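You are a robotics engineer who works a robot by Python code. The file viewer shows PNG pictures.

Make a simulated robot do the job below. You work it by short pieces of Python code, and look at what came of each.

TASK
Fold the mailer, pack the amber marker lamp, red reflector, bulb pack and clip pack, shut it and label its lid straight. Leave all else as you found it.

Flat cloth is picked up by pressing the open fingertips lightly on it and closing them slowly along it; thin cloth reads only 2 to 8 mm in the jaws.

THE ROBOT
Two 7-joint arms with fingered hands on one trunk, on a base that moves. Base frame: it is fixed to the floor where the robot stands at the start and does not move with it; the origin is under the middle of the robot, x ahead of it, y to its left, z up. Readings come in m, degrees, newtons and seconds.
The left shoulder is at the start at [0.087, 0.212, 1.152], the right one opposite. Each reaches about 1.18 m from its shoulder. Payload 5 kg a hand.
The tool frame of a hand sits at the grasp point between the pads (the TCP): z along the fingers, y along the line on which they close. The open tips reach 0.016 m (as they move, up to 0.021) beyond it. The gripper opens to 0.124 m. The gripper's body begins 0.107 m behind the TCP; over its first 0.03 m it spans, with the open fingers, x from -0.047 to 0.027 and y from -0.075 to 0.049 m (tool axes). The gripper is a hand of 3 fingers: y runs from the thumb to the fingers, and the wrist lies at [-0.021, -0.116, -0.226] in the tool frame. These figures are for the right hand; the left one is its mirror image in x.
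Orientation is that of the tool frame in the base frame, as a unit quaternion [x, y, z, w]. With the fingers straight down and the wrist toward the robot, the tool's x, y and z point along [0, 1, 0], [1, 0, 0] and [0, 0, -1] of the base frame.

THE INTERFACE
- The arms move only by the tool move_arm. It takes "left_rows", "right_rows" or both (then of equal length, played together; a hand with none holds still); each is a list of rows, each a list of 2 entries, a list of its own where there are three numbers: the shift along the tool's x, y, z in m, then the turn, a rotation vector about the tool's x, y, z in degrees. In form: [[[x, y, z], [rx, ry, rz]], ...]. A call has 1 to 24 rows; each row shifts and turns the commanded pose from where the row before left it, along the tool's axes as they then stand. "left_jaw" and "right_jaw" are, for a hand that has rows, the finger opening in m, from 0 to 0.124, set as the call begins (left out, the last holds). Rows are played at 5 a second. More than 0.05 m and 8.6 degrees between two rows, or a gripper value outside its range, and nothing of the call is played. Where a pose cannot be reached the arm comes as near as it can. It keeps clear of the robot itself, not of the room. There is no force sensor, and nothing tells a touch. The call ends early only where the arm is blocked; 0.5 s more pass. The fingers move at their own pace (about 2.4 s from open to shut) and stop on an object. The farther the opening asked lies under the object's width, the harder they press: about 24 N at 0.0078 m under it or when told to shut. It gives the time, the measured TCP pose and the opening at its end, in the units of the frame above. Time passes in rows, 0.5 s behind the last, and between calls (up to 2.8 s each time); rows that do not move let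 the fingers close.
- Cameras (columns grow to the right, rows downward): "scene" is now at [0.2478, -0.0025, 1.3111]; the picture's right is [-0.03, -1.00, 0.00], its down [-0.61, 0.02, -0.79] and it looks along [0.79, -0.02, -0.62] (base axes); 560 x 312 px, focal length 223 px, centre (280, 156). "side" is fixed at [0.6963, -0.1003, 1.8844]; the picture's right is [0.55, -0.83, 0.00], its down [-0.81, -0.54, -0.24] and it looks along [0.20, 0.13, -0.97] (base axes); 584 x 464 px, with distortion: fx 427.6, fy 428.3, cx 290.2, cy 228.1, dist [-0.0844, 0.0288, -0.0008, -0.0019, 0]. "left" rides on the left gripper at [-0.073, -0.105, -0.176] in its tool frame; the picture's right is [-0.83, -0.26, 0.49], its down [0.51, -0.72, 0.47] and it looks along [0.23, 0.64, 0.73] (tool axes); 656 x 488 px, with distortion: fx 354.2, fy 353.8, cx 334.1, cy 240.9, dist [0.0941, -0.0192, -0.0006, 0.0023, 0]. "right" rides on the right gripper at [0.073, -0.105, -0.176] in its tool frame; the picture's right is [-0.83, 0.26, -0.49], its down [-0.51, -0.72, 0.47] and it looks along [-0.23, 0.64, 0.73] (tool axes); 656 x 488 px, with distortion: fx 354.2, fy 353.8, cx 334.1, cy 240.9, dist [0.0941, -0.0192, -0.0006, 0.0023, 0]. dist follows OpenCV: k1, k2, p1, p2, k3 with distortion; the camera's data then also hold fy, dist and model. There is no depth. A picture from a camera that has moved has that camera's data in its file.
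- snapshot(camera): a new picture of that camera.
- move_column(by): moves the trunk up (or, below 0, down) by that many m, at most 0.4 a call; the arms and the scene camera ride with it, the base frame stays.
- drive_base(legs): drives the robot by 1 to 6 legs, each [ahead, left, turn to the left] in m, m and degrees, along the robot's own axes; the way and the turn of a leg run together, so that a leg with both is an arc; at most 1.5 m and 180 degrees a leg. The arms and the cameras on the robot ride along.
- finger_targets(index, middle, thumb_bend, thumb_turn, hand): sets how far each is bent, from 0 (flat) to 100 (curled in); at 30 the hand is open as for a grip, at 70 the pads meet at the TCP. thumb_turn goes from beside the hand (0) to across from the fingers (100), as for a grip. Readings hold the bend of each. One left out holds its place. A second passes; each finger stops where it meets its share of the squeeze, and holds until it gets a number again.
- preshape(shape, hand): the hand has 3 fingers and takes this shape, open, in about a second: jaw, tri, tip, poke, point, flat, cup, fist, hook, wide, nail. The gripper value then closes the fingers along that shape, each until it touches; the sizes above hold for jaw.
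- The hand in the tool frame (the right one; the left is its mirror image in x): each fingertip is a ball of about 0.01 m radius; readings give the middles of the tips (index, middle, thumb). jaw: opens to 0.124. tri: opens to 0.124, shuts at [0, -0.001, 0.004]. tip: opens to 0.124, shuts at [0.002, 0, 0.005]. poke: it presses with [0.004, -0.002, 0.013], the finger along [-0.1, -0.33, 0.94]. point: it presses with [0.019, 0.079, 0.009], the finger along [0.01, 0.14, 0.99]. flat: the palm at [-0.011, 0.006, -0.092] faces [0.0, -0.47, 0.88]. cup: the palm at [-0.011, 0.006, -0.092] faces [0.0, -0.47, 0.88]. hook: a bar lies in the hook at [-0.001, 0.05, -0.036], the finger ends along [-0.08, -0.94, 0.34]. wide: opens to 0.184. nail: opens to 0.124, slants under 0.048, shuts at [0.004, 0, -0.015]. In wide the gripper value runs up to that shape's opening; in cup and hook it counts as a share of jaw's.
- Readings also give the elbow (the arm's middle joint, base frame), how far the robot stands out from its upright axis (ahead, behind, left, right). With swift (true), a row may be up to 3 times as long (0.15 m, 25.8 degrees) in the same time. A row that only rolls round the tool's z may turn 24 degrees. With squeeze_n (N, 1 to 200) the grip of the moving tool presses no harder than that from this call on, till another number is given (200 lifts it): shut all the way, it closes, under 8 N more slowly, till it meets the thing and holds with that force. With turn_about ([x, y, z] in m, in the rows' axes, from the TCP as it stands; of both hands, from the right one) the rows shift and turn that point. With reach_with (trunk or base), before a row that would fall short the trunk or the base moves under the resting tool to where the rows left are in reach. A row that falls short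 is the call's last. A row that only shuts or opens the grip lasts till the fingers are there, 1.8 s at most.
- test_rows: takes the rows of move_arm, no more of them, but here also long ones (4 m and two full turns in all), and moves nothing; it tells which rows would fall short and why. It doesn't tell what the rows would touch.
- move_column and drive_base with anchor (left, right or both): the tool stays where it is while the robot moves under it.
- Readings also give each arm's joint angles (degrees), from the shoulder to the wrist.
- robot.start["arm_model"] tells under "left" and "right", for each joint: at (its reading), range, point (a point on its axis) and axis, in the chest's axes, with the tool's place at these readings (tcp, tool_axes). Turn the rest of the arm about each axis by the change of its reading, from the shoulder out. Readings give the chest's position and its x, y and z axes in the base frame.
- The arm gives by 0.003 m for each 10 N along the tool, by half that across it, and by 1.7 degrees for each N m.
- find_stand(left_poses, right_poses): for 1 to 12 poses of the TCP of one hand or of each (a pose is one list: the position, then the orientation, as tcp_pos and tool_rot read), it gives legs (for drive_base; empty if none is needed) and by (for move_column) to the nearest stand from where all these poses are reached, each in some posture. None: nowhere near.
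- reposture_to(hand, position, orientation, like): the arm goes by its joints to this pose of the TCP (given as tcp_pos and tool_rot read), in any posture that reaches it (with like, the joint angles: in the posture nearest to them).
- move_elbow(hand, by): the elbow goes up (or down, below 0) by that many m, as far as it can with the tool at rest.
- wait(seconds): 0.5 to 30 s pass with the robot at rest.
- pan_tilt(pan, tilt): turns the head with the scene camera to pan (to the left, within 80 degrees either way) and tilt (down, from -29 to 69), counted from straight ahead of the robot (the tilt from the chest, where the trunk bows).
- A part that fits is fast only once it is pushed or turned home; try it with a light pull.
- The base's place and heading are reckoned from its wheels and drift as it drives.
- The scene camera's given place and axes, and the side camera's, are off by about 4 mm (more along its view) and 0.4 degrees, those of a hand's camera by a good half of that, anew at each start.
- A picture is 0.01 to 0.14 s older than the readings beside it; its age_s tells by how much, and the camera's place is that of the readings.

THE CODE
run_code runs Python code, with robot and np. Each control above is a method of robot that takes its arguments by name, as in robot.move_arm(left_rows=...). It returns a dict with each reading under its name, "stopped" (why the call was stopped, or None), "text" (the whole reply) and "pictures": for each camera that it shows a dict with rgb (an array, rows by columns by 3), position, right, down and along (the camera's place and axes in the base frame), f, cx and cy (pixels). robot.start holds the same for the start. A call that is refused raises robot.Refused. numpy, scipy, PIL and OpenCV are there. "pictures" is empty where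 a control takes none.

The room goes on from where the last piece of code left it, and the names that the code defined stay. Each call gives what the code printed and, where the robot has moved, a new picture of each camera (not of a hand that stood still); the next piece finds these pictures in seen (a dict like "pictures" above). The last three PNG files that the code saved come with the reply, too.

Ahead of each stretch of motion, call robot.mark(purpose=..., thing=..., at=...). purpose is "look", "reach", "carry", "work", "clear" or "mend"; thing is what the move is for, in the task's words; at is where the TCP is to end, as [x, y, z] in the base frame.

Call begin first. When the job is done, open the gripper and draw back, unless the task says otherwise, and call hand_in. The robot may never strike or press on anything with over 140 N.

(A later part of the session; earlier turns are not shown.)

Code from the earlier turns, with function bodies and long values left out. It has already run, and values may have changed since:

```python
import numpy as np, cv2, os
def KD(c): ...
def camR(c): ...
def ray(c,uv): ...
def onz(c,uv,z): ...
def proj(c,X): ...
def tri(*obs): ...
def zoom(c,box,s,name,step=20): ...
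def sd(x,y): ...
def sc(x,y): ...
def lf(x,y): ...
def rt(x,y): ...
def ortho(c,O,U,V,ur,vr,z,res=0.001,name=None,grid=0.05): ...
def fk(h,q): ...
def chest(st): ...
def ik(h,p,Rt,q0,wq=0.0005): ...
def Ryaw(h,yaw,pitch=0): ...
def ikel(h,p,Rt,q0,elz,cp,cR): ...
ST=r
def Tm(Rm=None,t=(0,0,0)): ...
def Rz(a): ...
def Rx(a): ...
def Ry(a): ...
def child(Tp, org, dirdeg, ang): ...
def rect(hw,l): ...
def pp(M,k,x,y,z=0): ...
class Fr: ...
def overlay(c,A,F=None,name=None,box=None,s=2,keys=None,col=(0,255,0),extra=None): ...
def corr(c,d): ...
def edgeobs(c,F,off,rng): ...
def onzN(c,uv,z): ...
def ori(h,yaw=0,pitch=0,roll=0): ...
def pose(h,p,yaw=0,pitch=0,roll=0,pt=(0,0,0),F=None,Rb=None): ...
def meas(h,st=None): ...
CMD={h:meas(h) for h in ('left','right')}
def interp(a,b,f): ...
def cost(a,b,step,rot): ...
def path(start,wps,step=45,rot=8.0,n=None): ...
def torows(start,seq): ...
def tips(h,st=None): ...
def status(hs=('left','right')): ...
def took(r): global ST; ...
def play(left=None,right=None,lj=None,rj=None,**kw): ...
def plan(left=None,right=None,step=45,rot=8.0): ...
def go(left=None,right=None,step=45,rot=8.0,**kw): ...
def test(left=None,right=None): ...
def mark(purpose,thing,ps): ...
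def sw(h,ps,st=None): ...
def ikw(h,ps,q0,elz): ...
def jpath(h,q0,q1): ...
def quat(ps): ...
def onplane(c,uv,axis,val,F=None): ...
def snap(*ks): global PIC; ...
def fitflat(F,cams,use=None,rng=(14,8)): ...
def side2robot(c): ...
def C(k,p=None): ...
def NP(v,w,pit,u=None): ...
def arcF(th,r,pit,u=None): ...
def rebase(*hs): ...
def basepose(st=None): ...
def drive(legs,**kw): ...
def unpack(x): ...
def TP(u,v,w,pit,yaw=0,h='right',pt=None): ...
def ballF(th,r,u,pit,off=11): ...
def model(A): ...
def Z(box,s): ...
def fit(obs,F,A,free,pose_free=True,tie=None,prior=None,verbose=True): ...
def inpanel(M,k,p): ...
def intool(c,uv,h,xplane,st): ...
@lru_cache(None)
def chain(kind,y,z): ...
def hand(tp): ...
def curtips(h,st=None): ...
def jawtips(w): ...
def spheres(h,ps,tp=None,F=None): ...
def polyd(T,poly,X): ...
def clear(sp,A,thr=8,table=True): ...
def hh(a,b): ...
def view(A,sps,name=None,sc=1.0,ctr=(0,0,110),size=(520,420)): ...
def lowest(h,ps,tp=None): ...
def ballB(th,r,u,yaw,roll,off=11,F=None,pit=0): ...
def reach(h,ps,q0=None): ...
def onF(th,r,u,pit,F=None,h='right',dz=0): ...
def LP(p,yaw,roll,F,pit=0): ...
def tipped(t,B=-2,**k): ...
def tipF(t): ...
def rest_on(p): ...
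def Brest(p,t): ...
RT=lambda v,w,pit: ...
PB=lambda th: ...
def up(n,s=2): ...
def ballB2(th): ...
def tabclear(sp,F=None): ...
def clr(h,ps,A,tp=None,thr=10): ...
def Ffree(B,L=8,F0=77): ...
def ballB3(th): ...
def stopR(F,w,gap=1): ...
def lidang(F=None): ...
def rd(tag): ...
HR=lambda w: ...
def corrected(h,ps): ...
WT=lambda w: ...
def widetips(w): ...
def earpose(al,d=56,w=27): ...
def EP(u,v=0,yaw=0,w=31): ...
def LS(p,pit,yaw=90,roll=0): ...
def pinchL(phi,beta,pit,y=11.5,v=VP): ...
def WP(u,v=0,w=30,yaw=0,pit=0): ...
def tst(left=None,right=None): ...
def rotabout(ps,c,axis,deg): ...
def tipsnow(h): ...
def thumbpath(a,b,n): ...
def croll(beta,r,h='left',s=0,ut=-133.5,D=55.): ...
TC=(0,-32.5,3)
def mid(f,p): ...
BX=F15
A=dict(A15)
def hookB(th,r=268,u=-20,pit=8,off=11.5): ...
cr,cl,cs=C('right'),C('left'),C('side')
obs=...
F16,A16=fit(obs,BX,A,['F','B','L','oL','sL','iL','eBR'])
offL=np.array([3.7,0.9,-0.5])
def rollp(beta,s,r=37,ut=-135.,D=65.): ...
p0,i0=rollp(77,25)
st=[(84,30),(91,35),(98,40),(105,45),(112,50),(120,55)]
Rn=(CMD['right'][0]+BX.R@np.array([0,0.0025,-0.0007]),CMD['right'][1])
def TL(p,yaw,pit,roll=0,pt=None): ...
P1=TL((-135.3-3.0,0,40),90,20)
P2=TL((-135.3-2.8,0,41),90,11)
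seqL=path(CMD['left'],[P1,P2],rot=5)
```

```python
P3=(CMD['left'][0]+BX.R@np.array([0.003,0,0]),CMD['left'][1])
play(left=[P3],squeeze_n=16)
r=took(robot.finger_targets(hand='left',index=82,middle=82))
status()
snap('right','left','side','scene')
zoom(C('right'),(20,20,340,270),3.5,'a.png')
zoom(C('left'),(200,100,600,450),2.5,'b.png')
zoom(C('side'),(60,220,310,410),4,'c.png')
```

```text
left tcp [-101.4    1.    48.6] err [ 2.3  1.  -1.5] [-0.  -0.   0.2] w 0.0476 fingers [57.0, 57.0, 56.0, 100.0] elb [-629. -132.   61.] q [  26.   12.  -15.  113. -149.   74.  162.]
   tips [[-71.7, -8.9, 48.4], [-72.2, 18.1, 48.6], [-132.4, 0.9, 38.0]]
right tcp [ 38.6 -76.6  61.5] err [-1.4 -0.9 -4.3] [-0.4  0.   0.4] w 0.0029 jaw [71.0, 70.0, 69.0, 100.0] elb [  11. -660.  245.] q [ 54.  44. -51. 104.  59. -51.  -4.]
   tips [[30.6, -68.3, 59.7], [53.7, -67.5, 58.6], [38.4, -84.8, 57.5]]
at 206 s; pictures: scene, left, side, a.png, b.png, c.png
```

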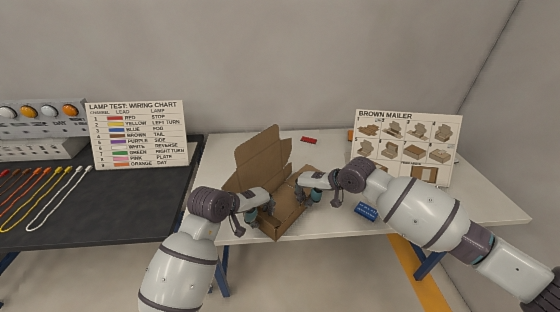

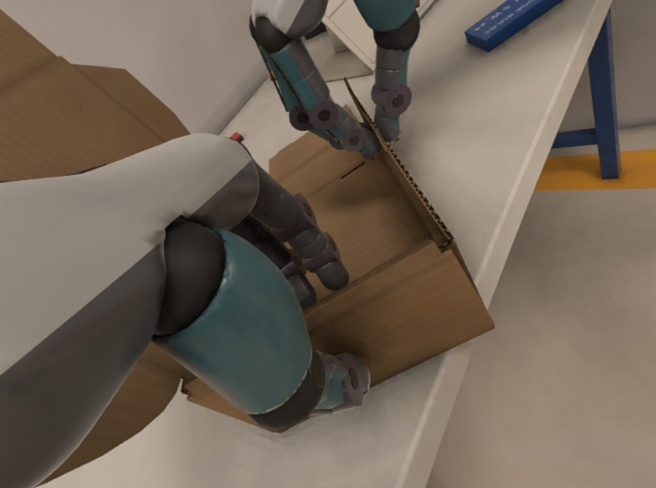

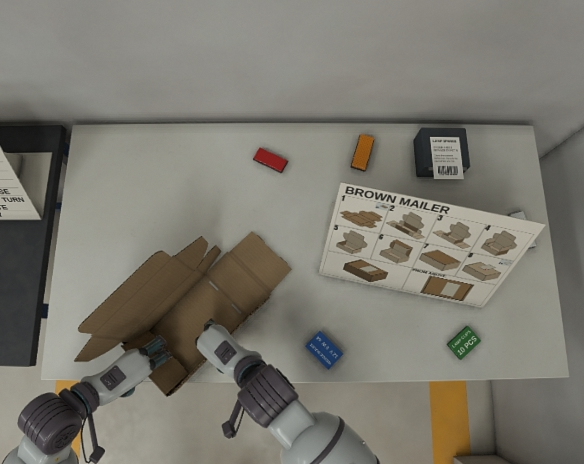

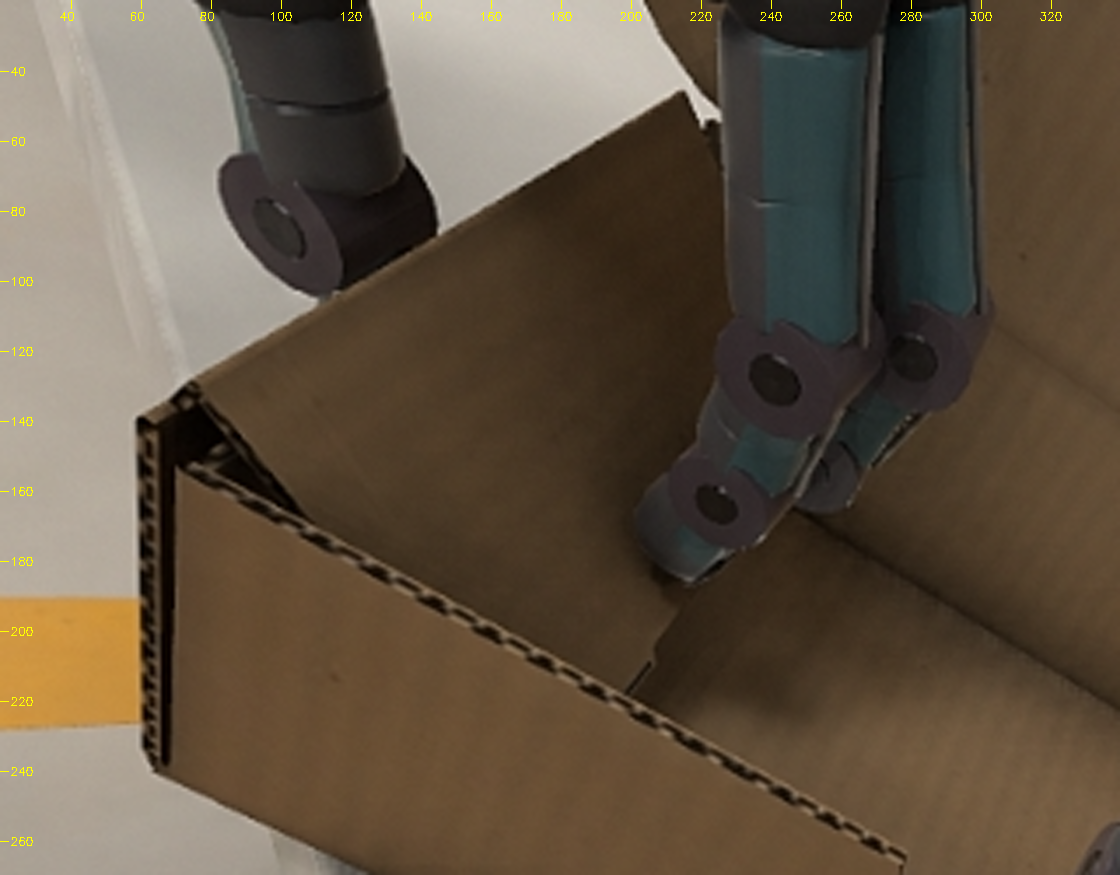

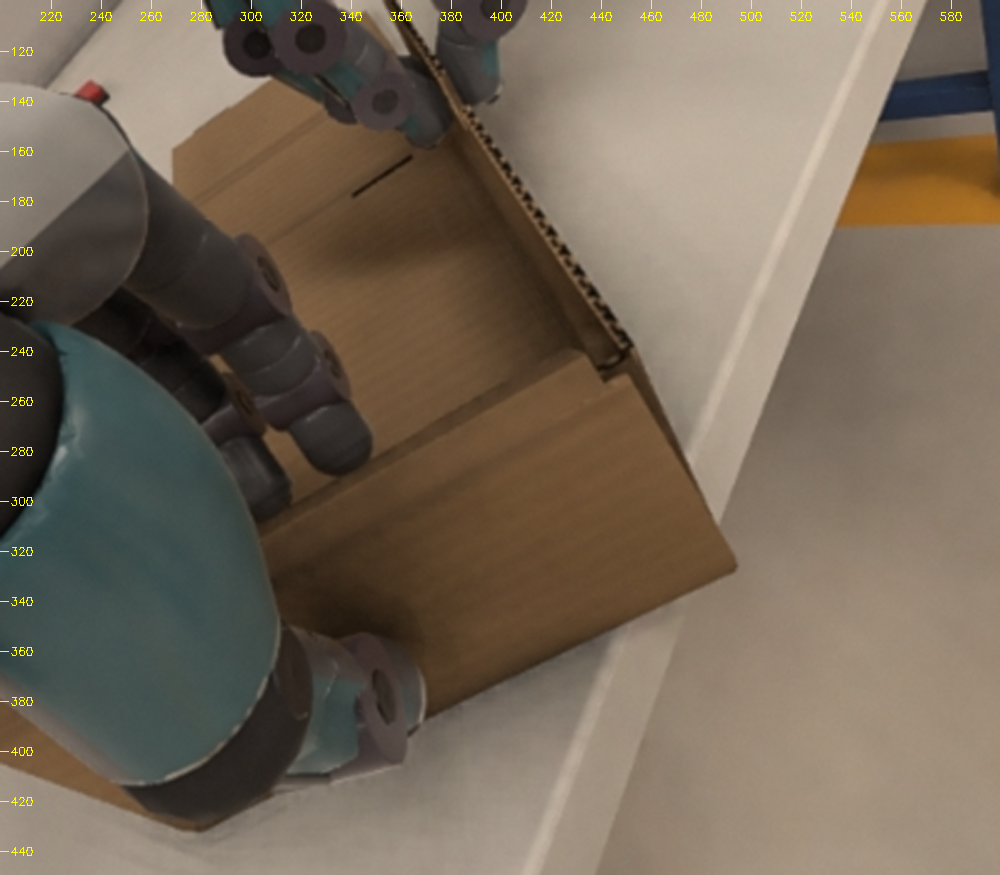

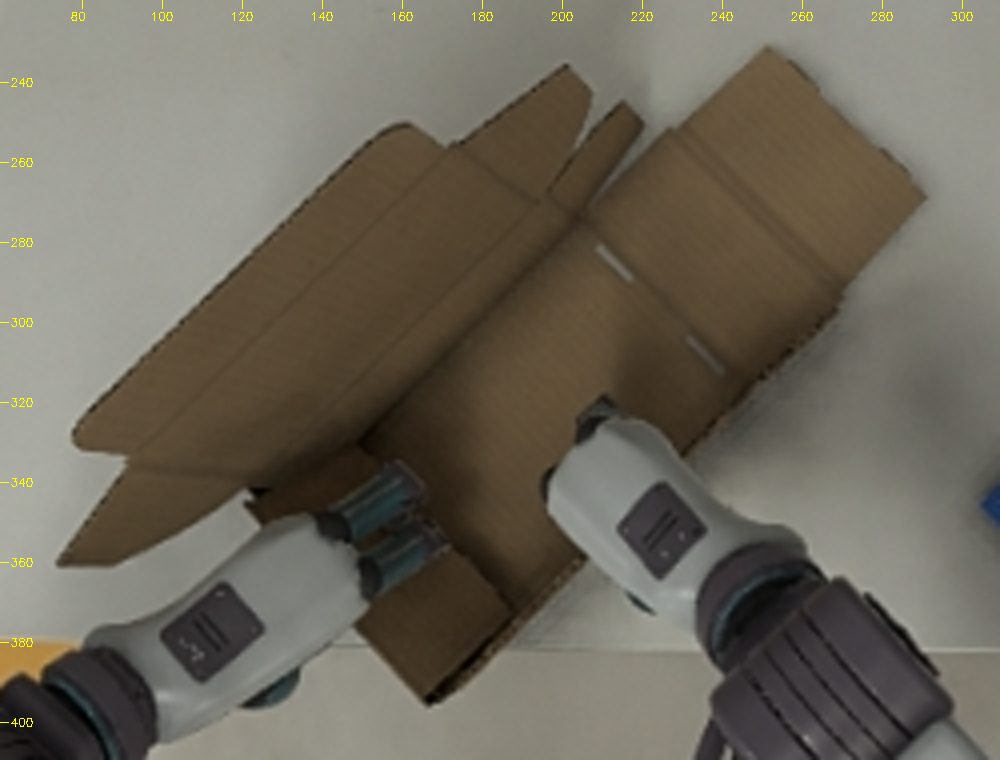

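```python
r=took(robot.wait(seconds=2))
status()
print(r['text'])
snap('right','left')
zoom(C('right'),(20,20,340,270),3.5,'a.png')
```

```text
left tcp [-101.3    0.9   48.6] err [ 2.5  0.9 -1.5] [-0.  -0.   0.2] w 0.0475 fingers [57.0, 57.0, 56.0, 100.0] elb [-629. -132.   61.] q [  26.   12.  -15.  113. -149.   74.  162.]
   tips [[-71.6, -9.0, 48.4], [-72.0, 18.0, 48.6], [-132.3, 0.8, 38.0]]
right tcp [ 38.7 -76.6  61.5] err [-1.3 -0.9 -4.3] [-0.4  0.   0.4] w 0.0029 jaw [71.0, 70.0, 69.0, 100.0] elb [  11. -660.  245.] q [ 54.  44. -51. 104.  59. -51.  -4.]
   tips [[30.7, -68.3, 59.7], [53.8, -67.5, 58.6], [38.5, -84.8, 57.5]]
time_s: 208.0
left_tcp_pos: [0.4685, 0.1235, 0.8713]
left_tool_rot: [0.766, 0.636, 0.061, 0.074]
left_width: 0.0475
left_shape: fingers
left_bend: [57.0, 57.0, 56.0, 100.0]
left_fingertips: [[-0.01, 0.0291, 0.0059], [0.017, 0.0288, 0.0056], [0.0, -0.0324, 0.0045]]
left_joint angles: [25.8, 11.5, -15.0, 113.1, -148.6, 74.0, 161.6]
left_elbow: [-0.0745, 0.0924, 0.884]
right_tcp_pos: [0.5915, 0.0211, 0.8842]
right_tool_rot: [0.091, 0.994, 0.067, 0.006]
right_width: 0.0029
right_shape: jaw
right_bend: [71.0, 70.0, 69.0, 100.0]
right_fingertips: [[0.008, 0.008, 0.0029], [-0.0151, 0.0085, 0.0041], [0.0003, -0.0087, 0.0029]]
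right_joint angles: [53.6, 44.0, -51.2, 103.6, 58.8, -50.9, -4.1]
right_elbow: [0.4546, -0.5468, 1.0679]
trunk travel left (down, up): [-0.525, 0.038]
robot x, y, heading: [-0.0538, -0.2443, 31.1]
stands out: [0.747, 0.26, 0.373, 0.62]
chest position: [-0.0394, -0.2318, 1.3467]
chest axes: [[0.827, 0.4963, -0.2642], [-0.5146, 0.8574, -0.0001], [0.2265, 0.136, 0.9645]]
head pan, tilt: [-1.6, 38.0]
at 208 s; pictures: scene, side, a.png
```

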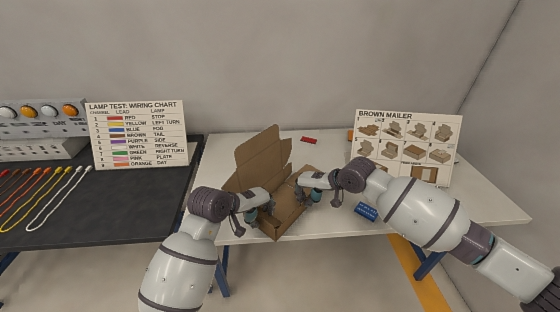

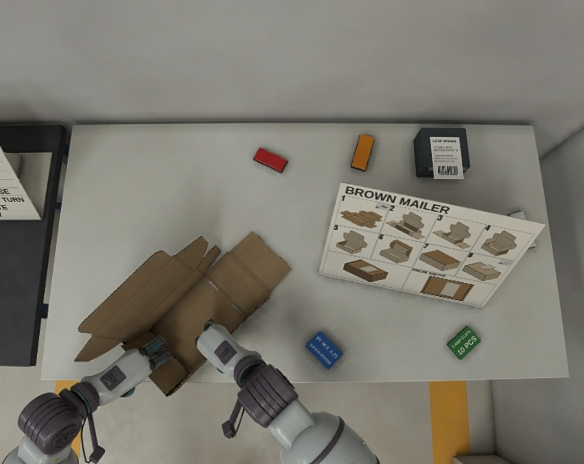

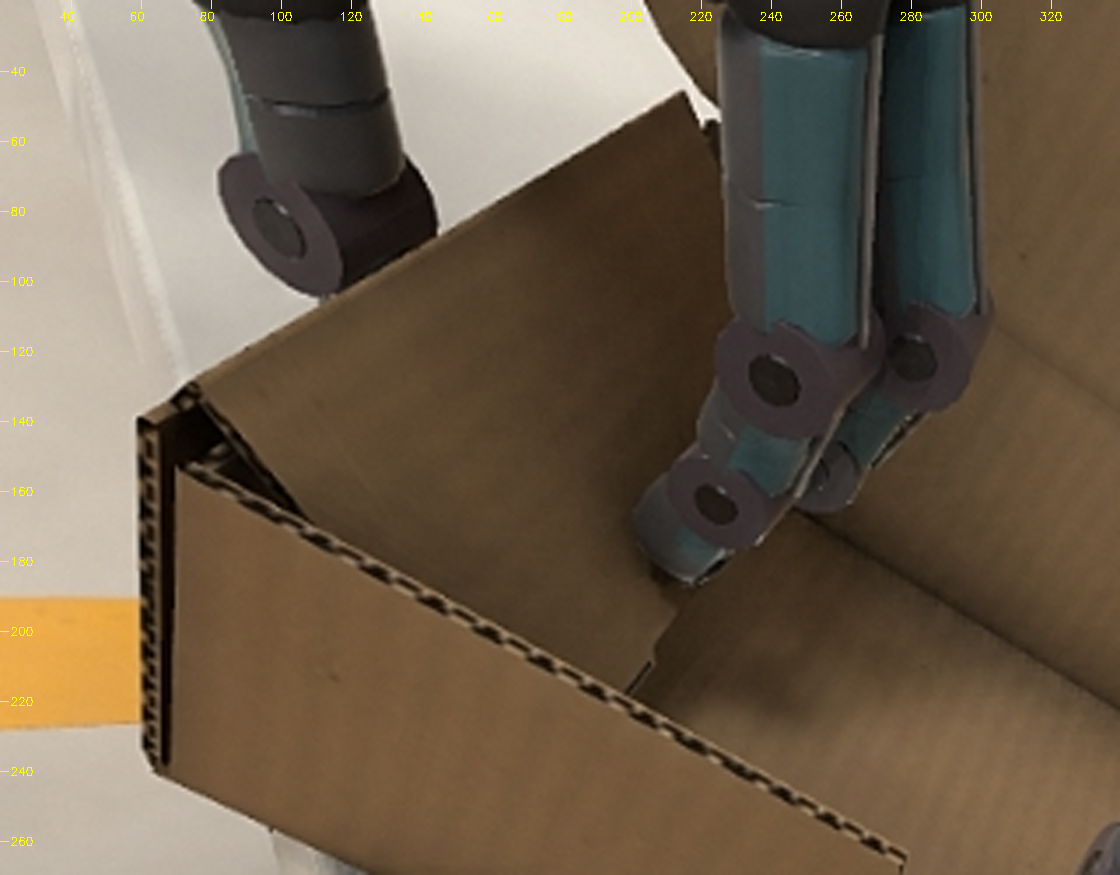

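```python
play(left=[CMD['left']],squeeze_n=60)
print(ST['left_bend'],ST['left_fingertips'])
r=took(robot.finger_targets(hand='left',index=82,middle=82))
status()
print(ST['left_bend'],ST['left_fingertips'])
snap('right','left')
zoom(C('right'),(20,20,340,270),3.5,'a.png')
```

```text
[57.0, 57.0, 56.0, 100.0] [[-0.01, 0.0291, 0.0059], [0.017, 0.0288, 0.0056], [0.0, -0.0324, 0.0045]]
left tcp [-101.3    0.9   48.7] err [ 2.5  0.9 -1.4] [-0.  -0.   0.2] w 0.0422 fingers [59.0, 59.0, 57.0, 100.0] elb [-630. -132.   65.] q [  26.   12.  -15.  113. -149.   74.  162.]
   tips [[-77.0, -8.6, 47.2], [-76.2, 17.7, 44.4], [-132.3, 0.8, 38.1]]
right tcp [ 38.7 -76.6  61.4] err [-1.3 -0.9 -4.4] [-0.4  0.   0.4] w 0.0029 jaw [71.0, 70.0, 69.0, 100.0] elb [  11. -660.  245.] q [ 54.  44. -51. 104.  59. -51.  -4.]
   tips [[30.7, -68.3, 59.6], [53.8, -67.5, 58.5], [38.5, -84.8, 57.4]]
[59.0, 59.0, 57.0, 100.0] [[-0.0096, 0.0235, 0.0061], [0.0167, 0.0239, 0.009], [0.0, -0.0324, 0.0045]]
at 209 s; pictures: scene, left, side, a.png
```

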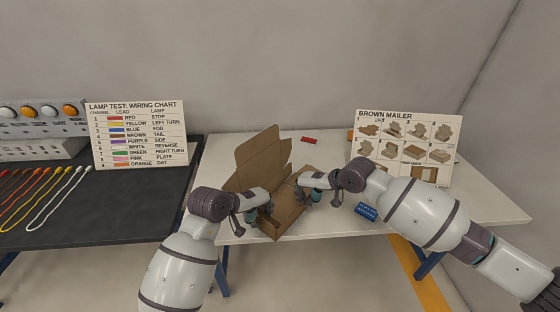

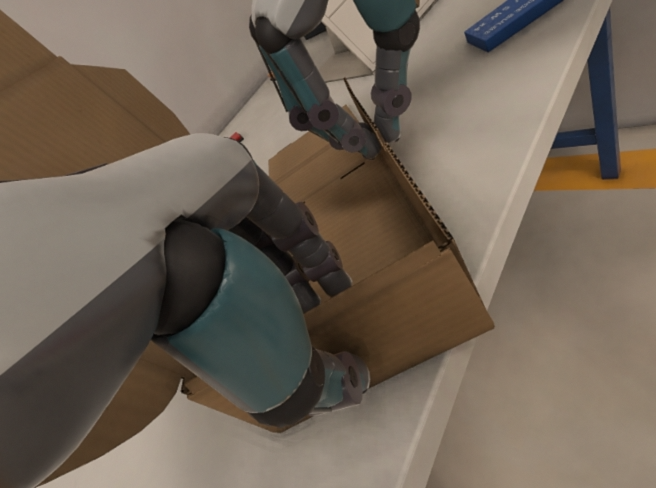

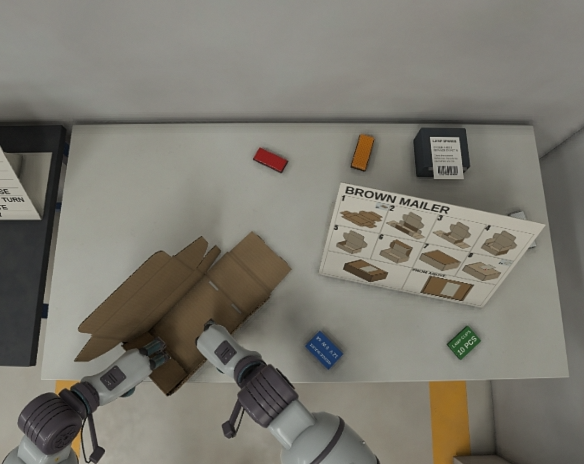

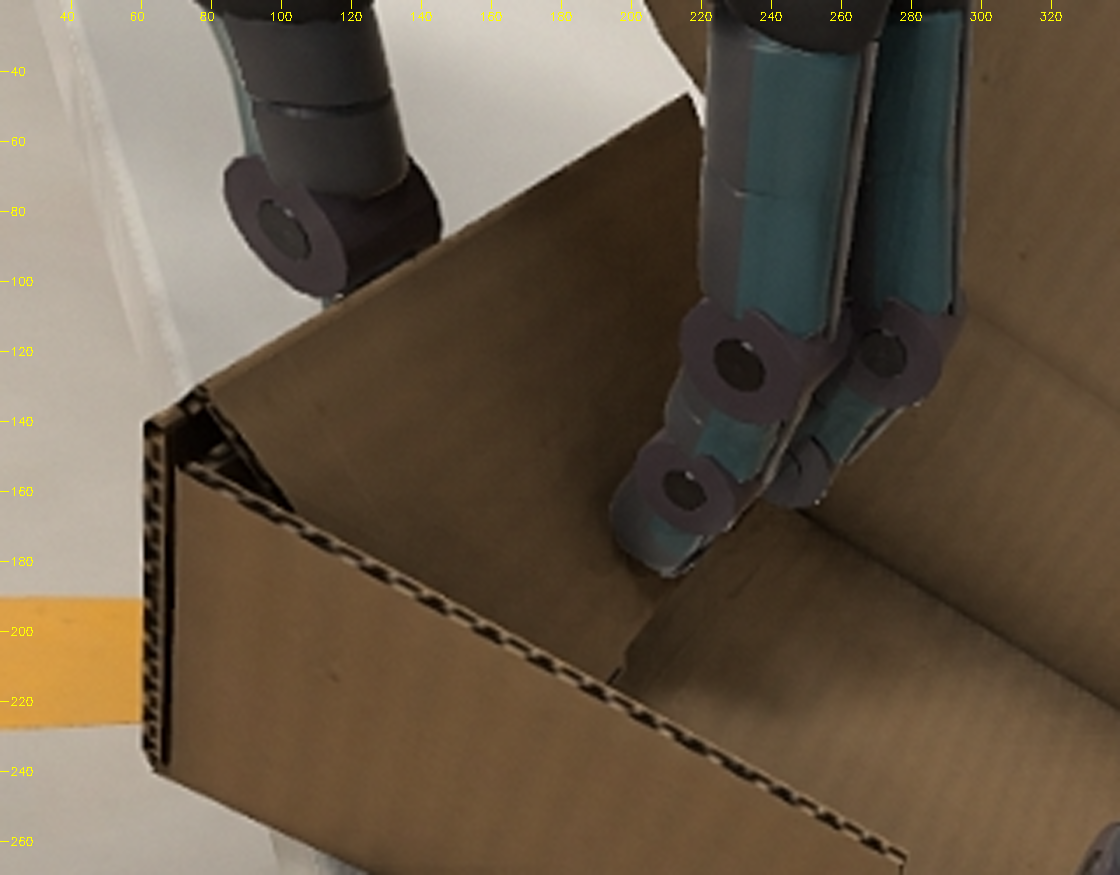

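```python
for i in range(3):
    r=took(robot.finger_targets(hand='left',index=85,middle=85)); print(ST['left_bend'],ST['left_fingertips'],tips('left').round(1).tolist())
status()
snap('right','left','side')
zoom(C('right'),(20,20,340,270),3.5,'a.png')
zoom(C('left'),(200,100,600,450),2.5,'b.png')
```

```text
[68.0, 68.0, 57.0, 100.0] [[-0.0097, 0.0124, 0.0051], [0.0157, 0.0141, 0.005], [0.0003, -0.0325, 0.0045]] [[-88.7, -8.8, 47.8], [-87.2, 16.7, 48.2], [-133.0, 1.1, 39.8]]
[72.0, 72.0, 57.0, 100.0] [[-0.009, 0.0054, 0.0022], [0.0149, 0.0048, 0.001], [0.0003, -0.0325, 0.0045]] [[-96.1, -8.4, 49.3], [-97.0, 15.5, 50.3], [-132.9, 0.8, 39.8]]
[73.0, 73.0, 57.0, 100.0] [[-0.0092, 0.0012, 0.0], [0.0111, 0.001, -0.0014], [-0.0007, -0.0334, 0.0043]] [[-99.8, -9.1, 49.5], [-100.4, 11.2, 50.9], [-133.0, -0.9, 38.7]]
left tcp [-101.     0.    49.3] err [ 2.7  0.  -0.8] [-0.1 -0.   0.4] w 0.0209 fingers [73.0, 73.0, 57.0, 100.0] elb [-629. -131.   63.] q [  26.   11.  -15.  113. -149.   74.  162.]
   tips [[-99.8, -9.1, 49.5], [-100.4, 11.2, 50.9], [-133.0, -0.9, 38.7]]
right tcp [ 39.2 -75.9  62.4] err [-0.8 -0.2 -3.4] [-0.4  0.   0.4] w 0.0025 jaw [71.0, 70.0, 69.0, 100.0] elb [   8. -660.  245.] q [ 54.  44. -51. 104.  59. -51.  -4.]
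   tips [[31.6, -68.0, 59.5], [54.3, -66.8, 59.4], [39.0, -85.1, 58.1]]
at 213 s; pictures: scene, left, side, a.png, b.png
```

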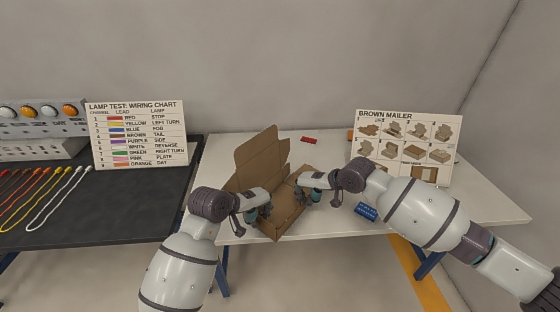

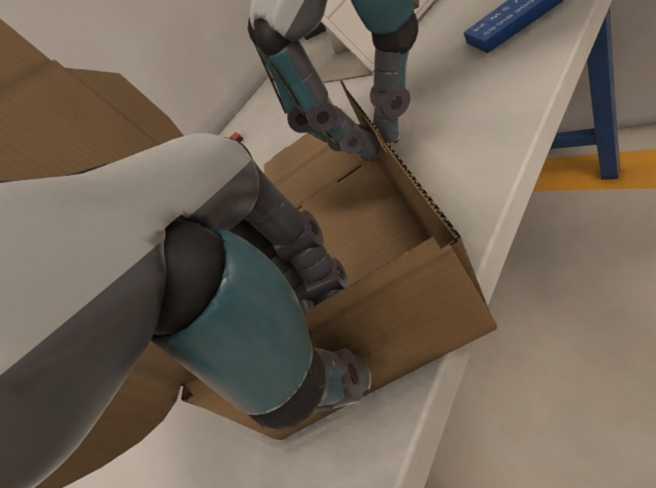

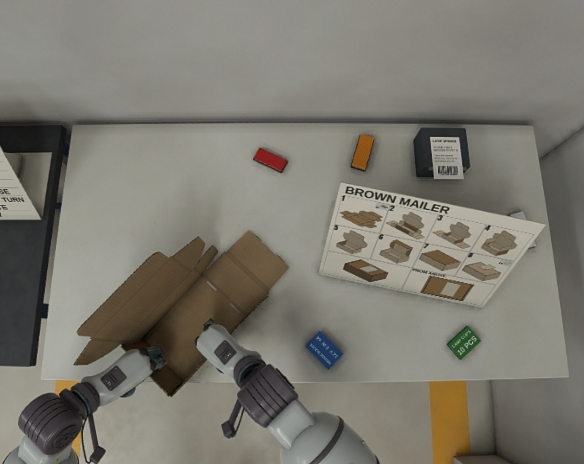

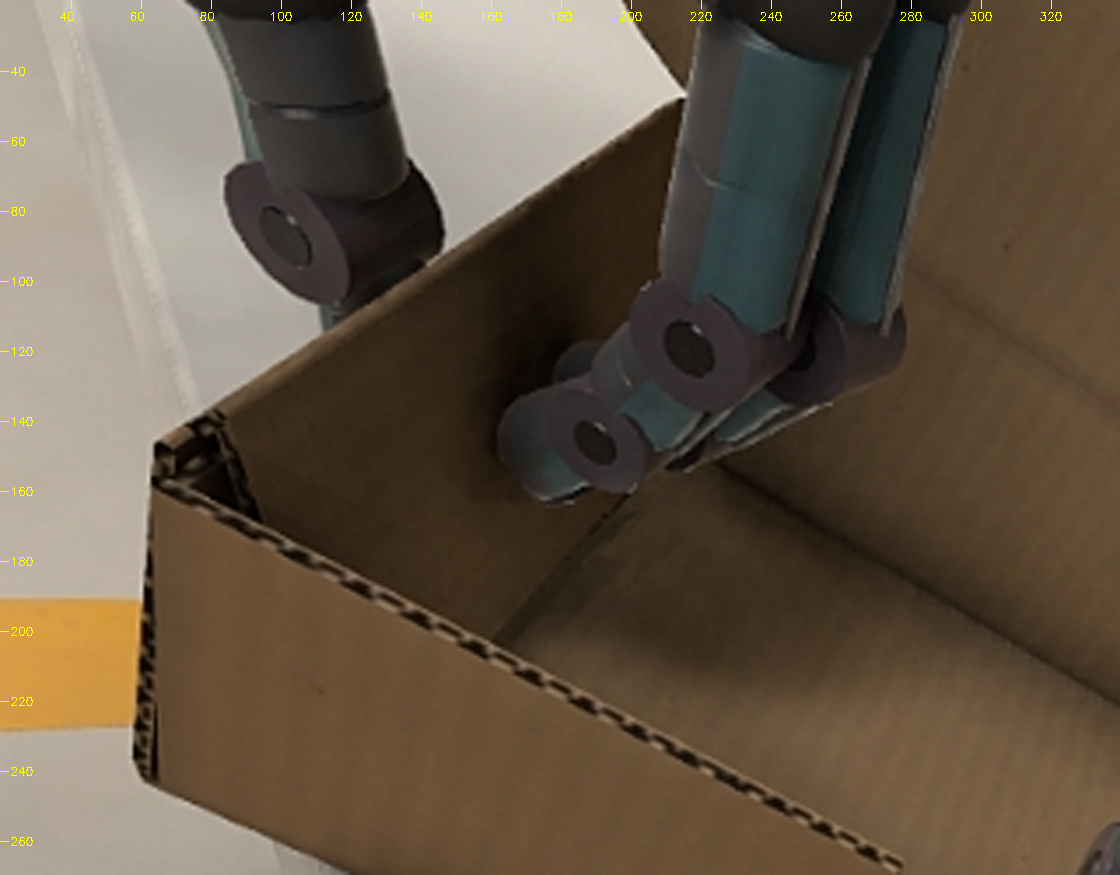

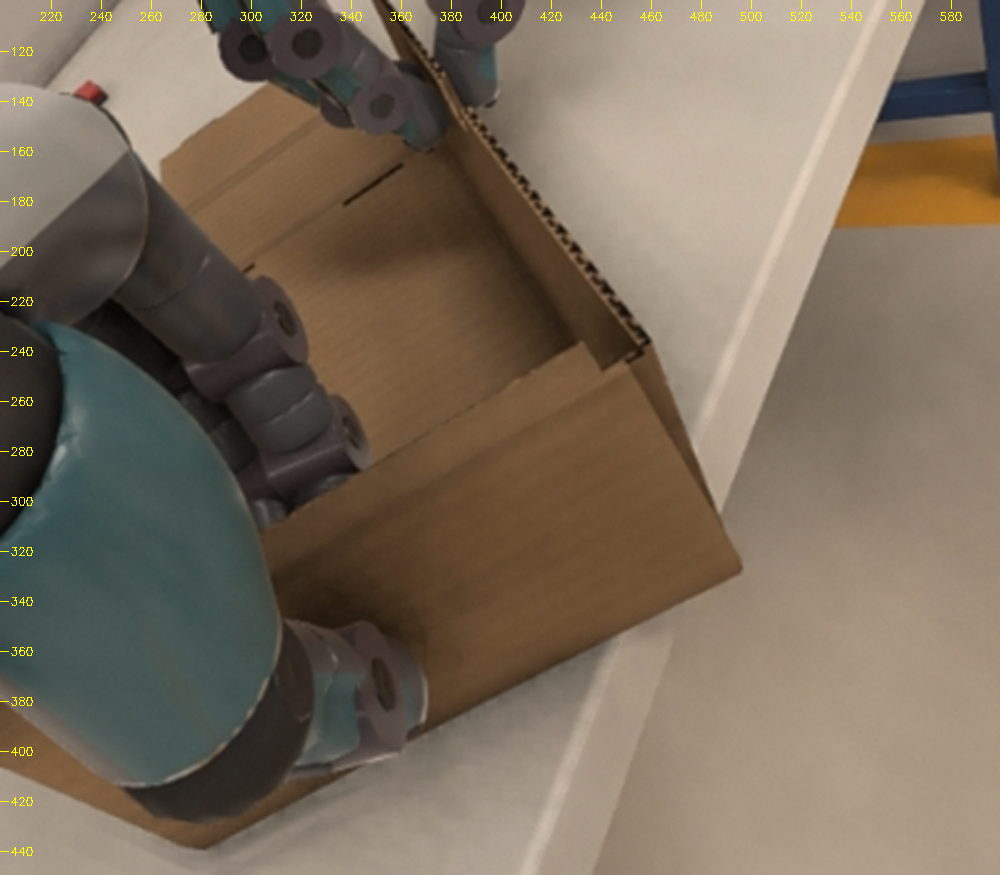

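```python
cr,cl,cs=C('right'),C('left'),C('side')
im=cr['rgb'].astype(float); im=np.clip((im/255)**0.6*255*1.15,0,255).astype(np.uint8)
zoom(im,(50,110,250,260),5.5,'a.png',10)
zoom(cs,(60,220,310,410),4,'c.png')
zoom(C('right'),(0,0,656,488),1.6,'b.png',50)
```

```text
at 213 s; pictures: a.png, c.png, b.png
```

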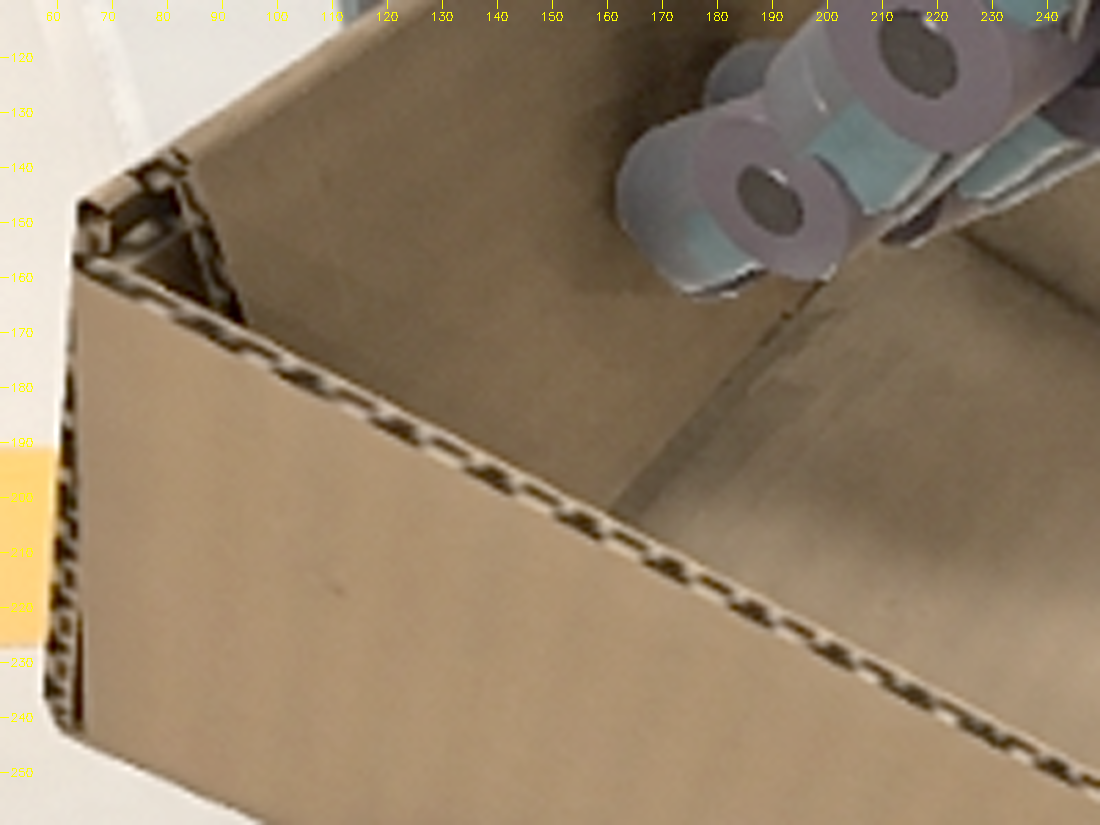

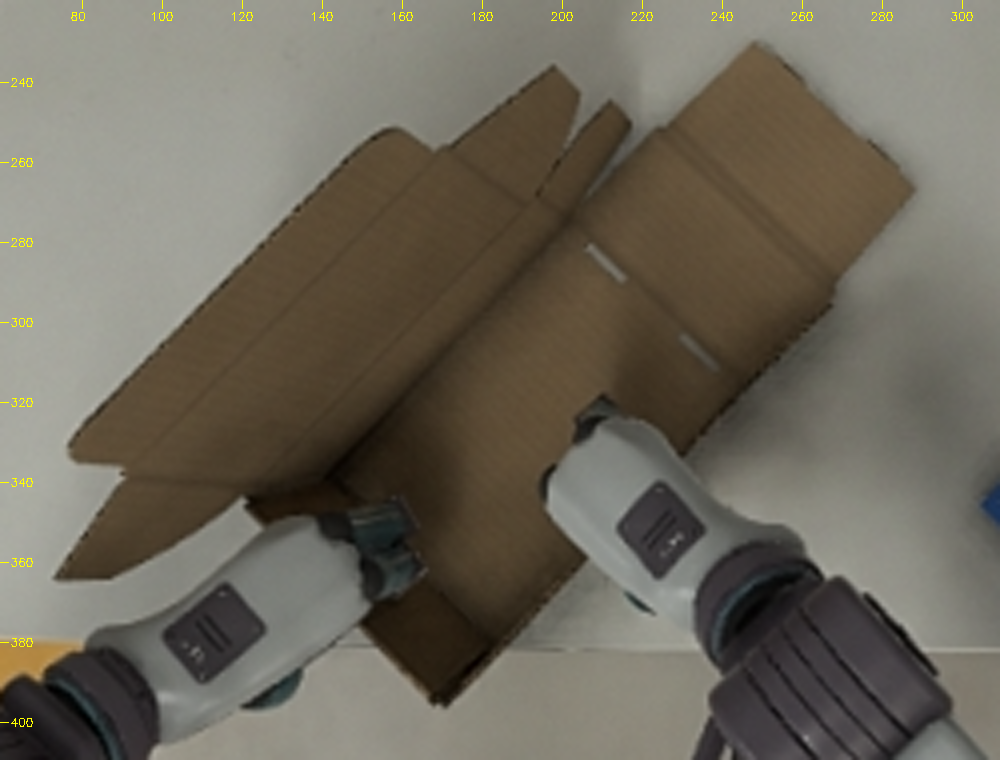

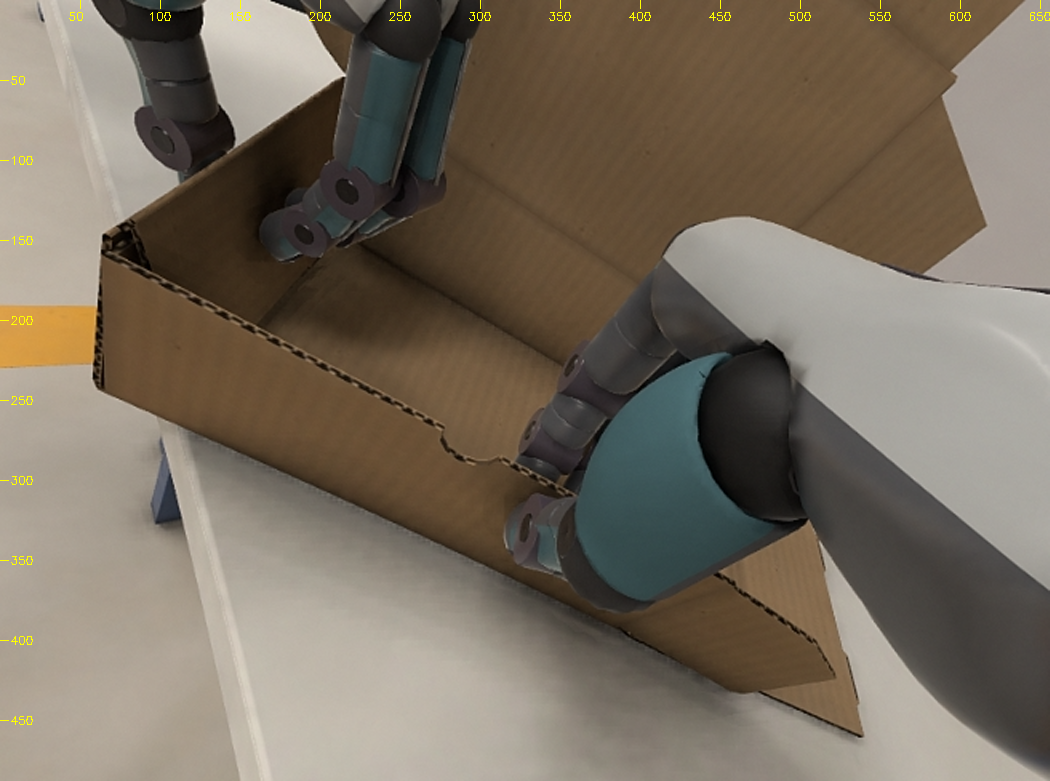

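```python
obs=[(cr,(66,147),'oL',(-77,76.5)),(cr,(59.5,237),'oL',(-77,0)),(cr,(65,158),'F',(117.5,76)),(cr,(63,242),'F',(117.5,0)),(cr,(82,139),'iL',(-73.5,0)),(cr,(539,460),'iR',(70.5,73.7)),
(cl,(451,246),'oL',(-77,76.5)),(cl,(496,328),'oL',(-77,0)),(cl,(459.5,235),'F',(117.5,76)),(cl,(433,237),'iL',(-73.5,0)),(cl,(281,439),'oL',(77,0)),
(cs,(248.5,230),'iR',(-70.5,73.7)),(cs,(288,266.5),'iR',(70.5,73.7)),(cs,(198,236),'dR',(-119,66.7)),(cs,(73,364),'dL',(119,66.7)),(cs,(211,285),'base',(114.2,41)),(cs,(234,307.5),'base',(114.2,-41)),(cs,(212,244.5),'eBR',(-59,72))]
A17=dict(A16); A17.update(sL=70,iL=100)
F17,A17=fit(obs,BX,A17,['F','B','L','oL','sL','eBR'])
F17b,A17b=fit(obs[:6],BX,A17,['F','oL','sL'])
# where is the inner wall's lower edge?
for tot in (160,165,170,175,180):
    A2=dict(A17b); A2['iL']=tot+90-A2['oL']-A2['sL']; M=model(A2)
    print(tot,[proj(cr,F17b.w(pp(M,'iL',x,73.7)))[0].round(0) for x in (-27.5,0,27.5)],pp(M,'iL',0,77.2).round(1),pp(M,'iL',0,0).round(1))
```

```text
dpose [-2.8  3.5  2.6] {'F': 85.3, 'B': 88.7, 'L': -5.3, 'oL': 90.6, 'sL': 39.4, 'eBR': -14.1} res [1.3 1.9 1.9 0.8 1.1 1.7 0.9 1.4 0.8 0.7 1.1 0.4 0.9 0.4 0.6 0.2 0.8 0.2]
dpose [-1.7  2.5  2.4] {'F': 85.9, 'oL': 90.5, 'sL': 35.0} res [0.4 2.3 0.8 1.5 0.9 0.1]
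160 [array([161., 204.]), array([180., 182.]), array([196., 163.])] [-89.3  -0.    9.5] [-115.7   -0.    82. ]
165 [array([151., 201.]), array([171., 179.]), array([188., 161.])] [-95.8  -0.    7.4] [-115.7   -0.    82. ]
170 [array([142., 197.]), array([163., 176.]), array([180., 158.])] [-102.3   -0.     6. ] [-115.7   -0.    82. ]
175 [array([132., 193.]), array([154., 172.]), array([172., 154.])] [-109.    -0.     5.1] [-115.7   -0.    82. ]
180 [array([122., 189.]), array([145., 168.]), array([164., 150.])] [-115.7   -0.     4.8] [-115.7   -0.    82. ]
at 213 s; pictures: none, as the robot has not moved
```

```python
Rn=(CMD['right'][0]+BX.R@np.array([-0.0005,0.004,0]),CMD['right'][1])
play(right=[Rn])
for i in range(2):
    r=took(robot.finger_targets(hand='left',index=90,middle=90)); print(ST['left_bend'],ST['left_fingertips'],tips('left').round(1).tolist())
status()
snap('right','left','side')
def gam(c,g=0.6): return np.clip((c['rgb']/255.)**g*255*1.15,0,255).astype(np.uint8)
zoom(gam(C('right')),(40,90,260,260),5,'a.png',10)
zoom(C('left'),(200,100,600,450),2.5,'b.png')
zoom(gam(C('side')),(60,220,310,410),4,'c.png')
```

```text
[73.0, 74.0, 57.0, 100.0] [[-0.0075, 0.0005, -0.001], [0.0127, -0.0005, -0.0031], [0.001, -0.0339, 0.0041]] [[-100.9, -7.4, 50.4], [-102.4, 12.8, 52.2], [-133.8, 0.9, 38.9]]
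[74.0, 74.0, 57.0, 100.0] [[-0.009, -0.0017, -0.0018], [0.0141, -0.0016, -0.0045], [-0.0012, -0.0353, 0.0037]] [[-103.2, -9.0, 50.9], [-103.7, 14.1, 53.5], [-135.2, -1.4, 39.2]]
left tcp [-101.2    0.    49.4] err [ 2.5  0.  -0.7] [-0.1  0.3  0.4] w 0.0203 fingers [74.0, 74.0, 57.0, 100.0] elb [-629. -130.   62.] q [  26.   12.  -15.  113. -149.   74.  162.]
   tips [[-103.2, -9.0, 50.9], [-103.7, 14.1, 53.5], [-135.2, -1.4, 39.2]]
right tcp [ 38.6 -72.4  61.4] err [-0.9 -0.8 -4.4] [-0.4  0.   0.5] w 0.0028 jaw [71.0, 70.0, 69.0, 100.0] elb [  10. -656.  247.] q [ 54.  44. -51. 103.  59. -51.  -4.]
   tips [[30.9, -64.5, 58.5], [53.6, -63.3, 58.4], [38.3, -81.6, 57.1]]
at 215 s; pictures: scene, right, side, a.png, b.png, c.png
```

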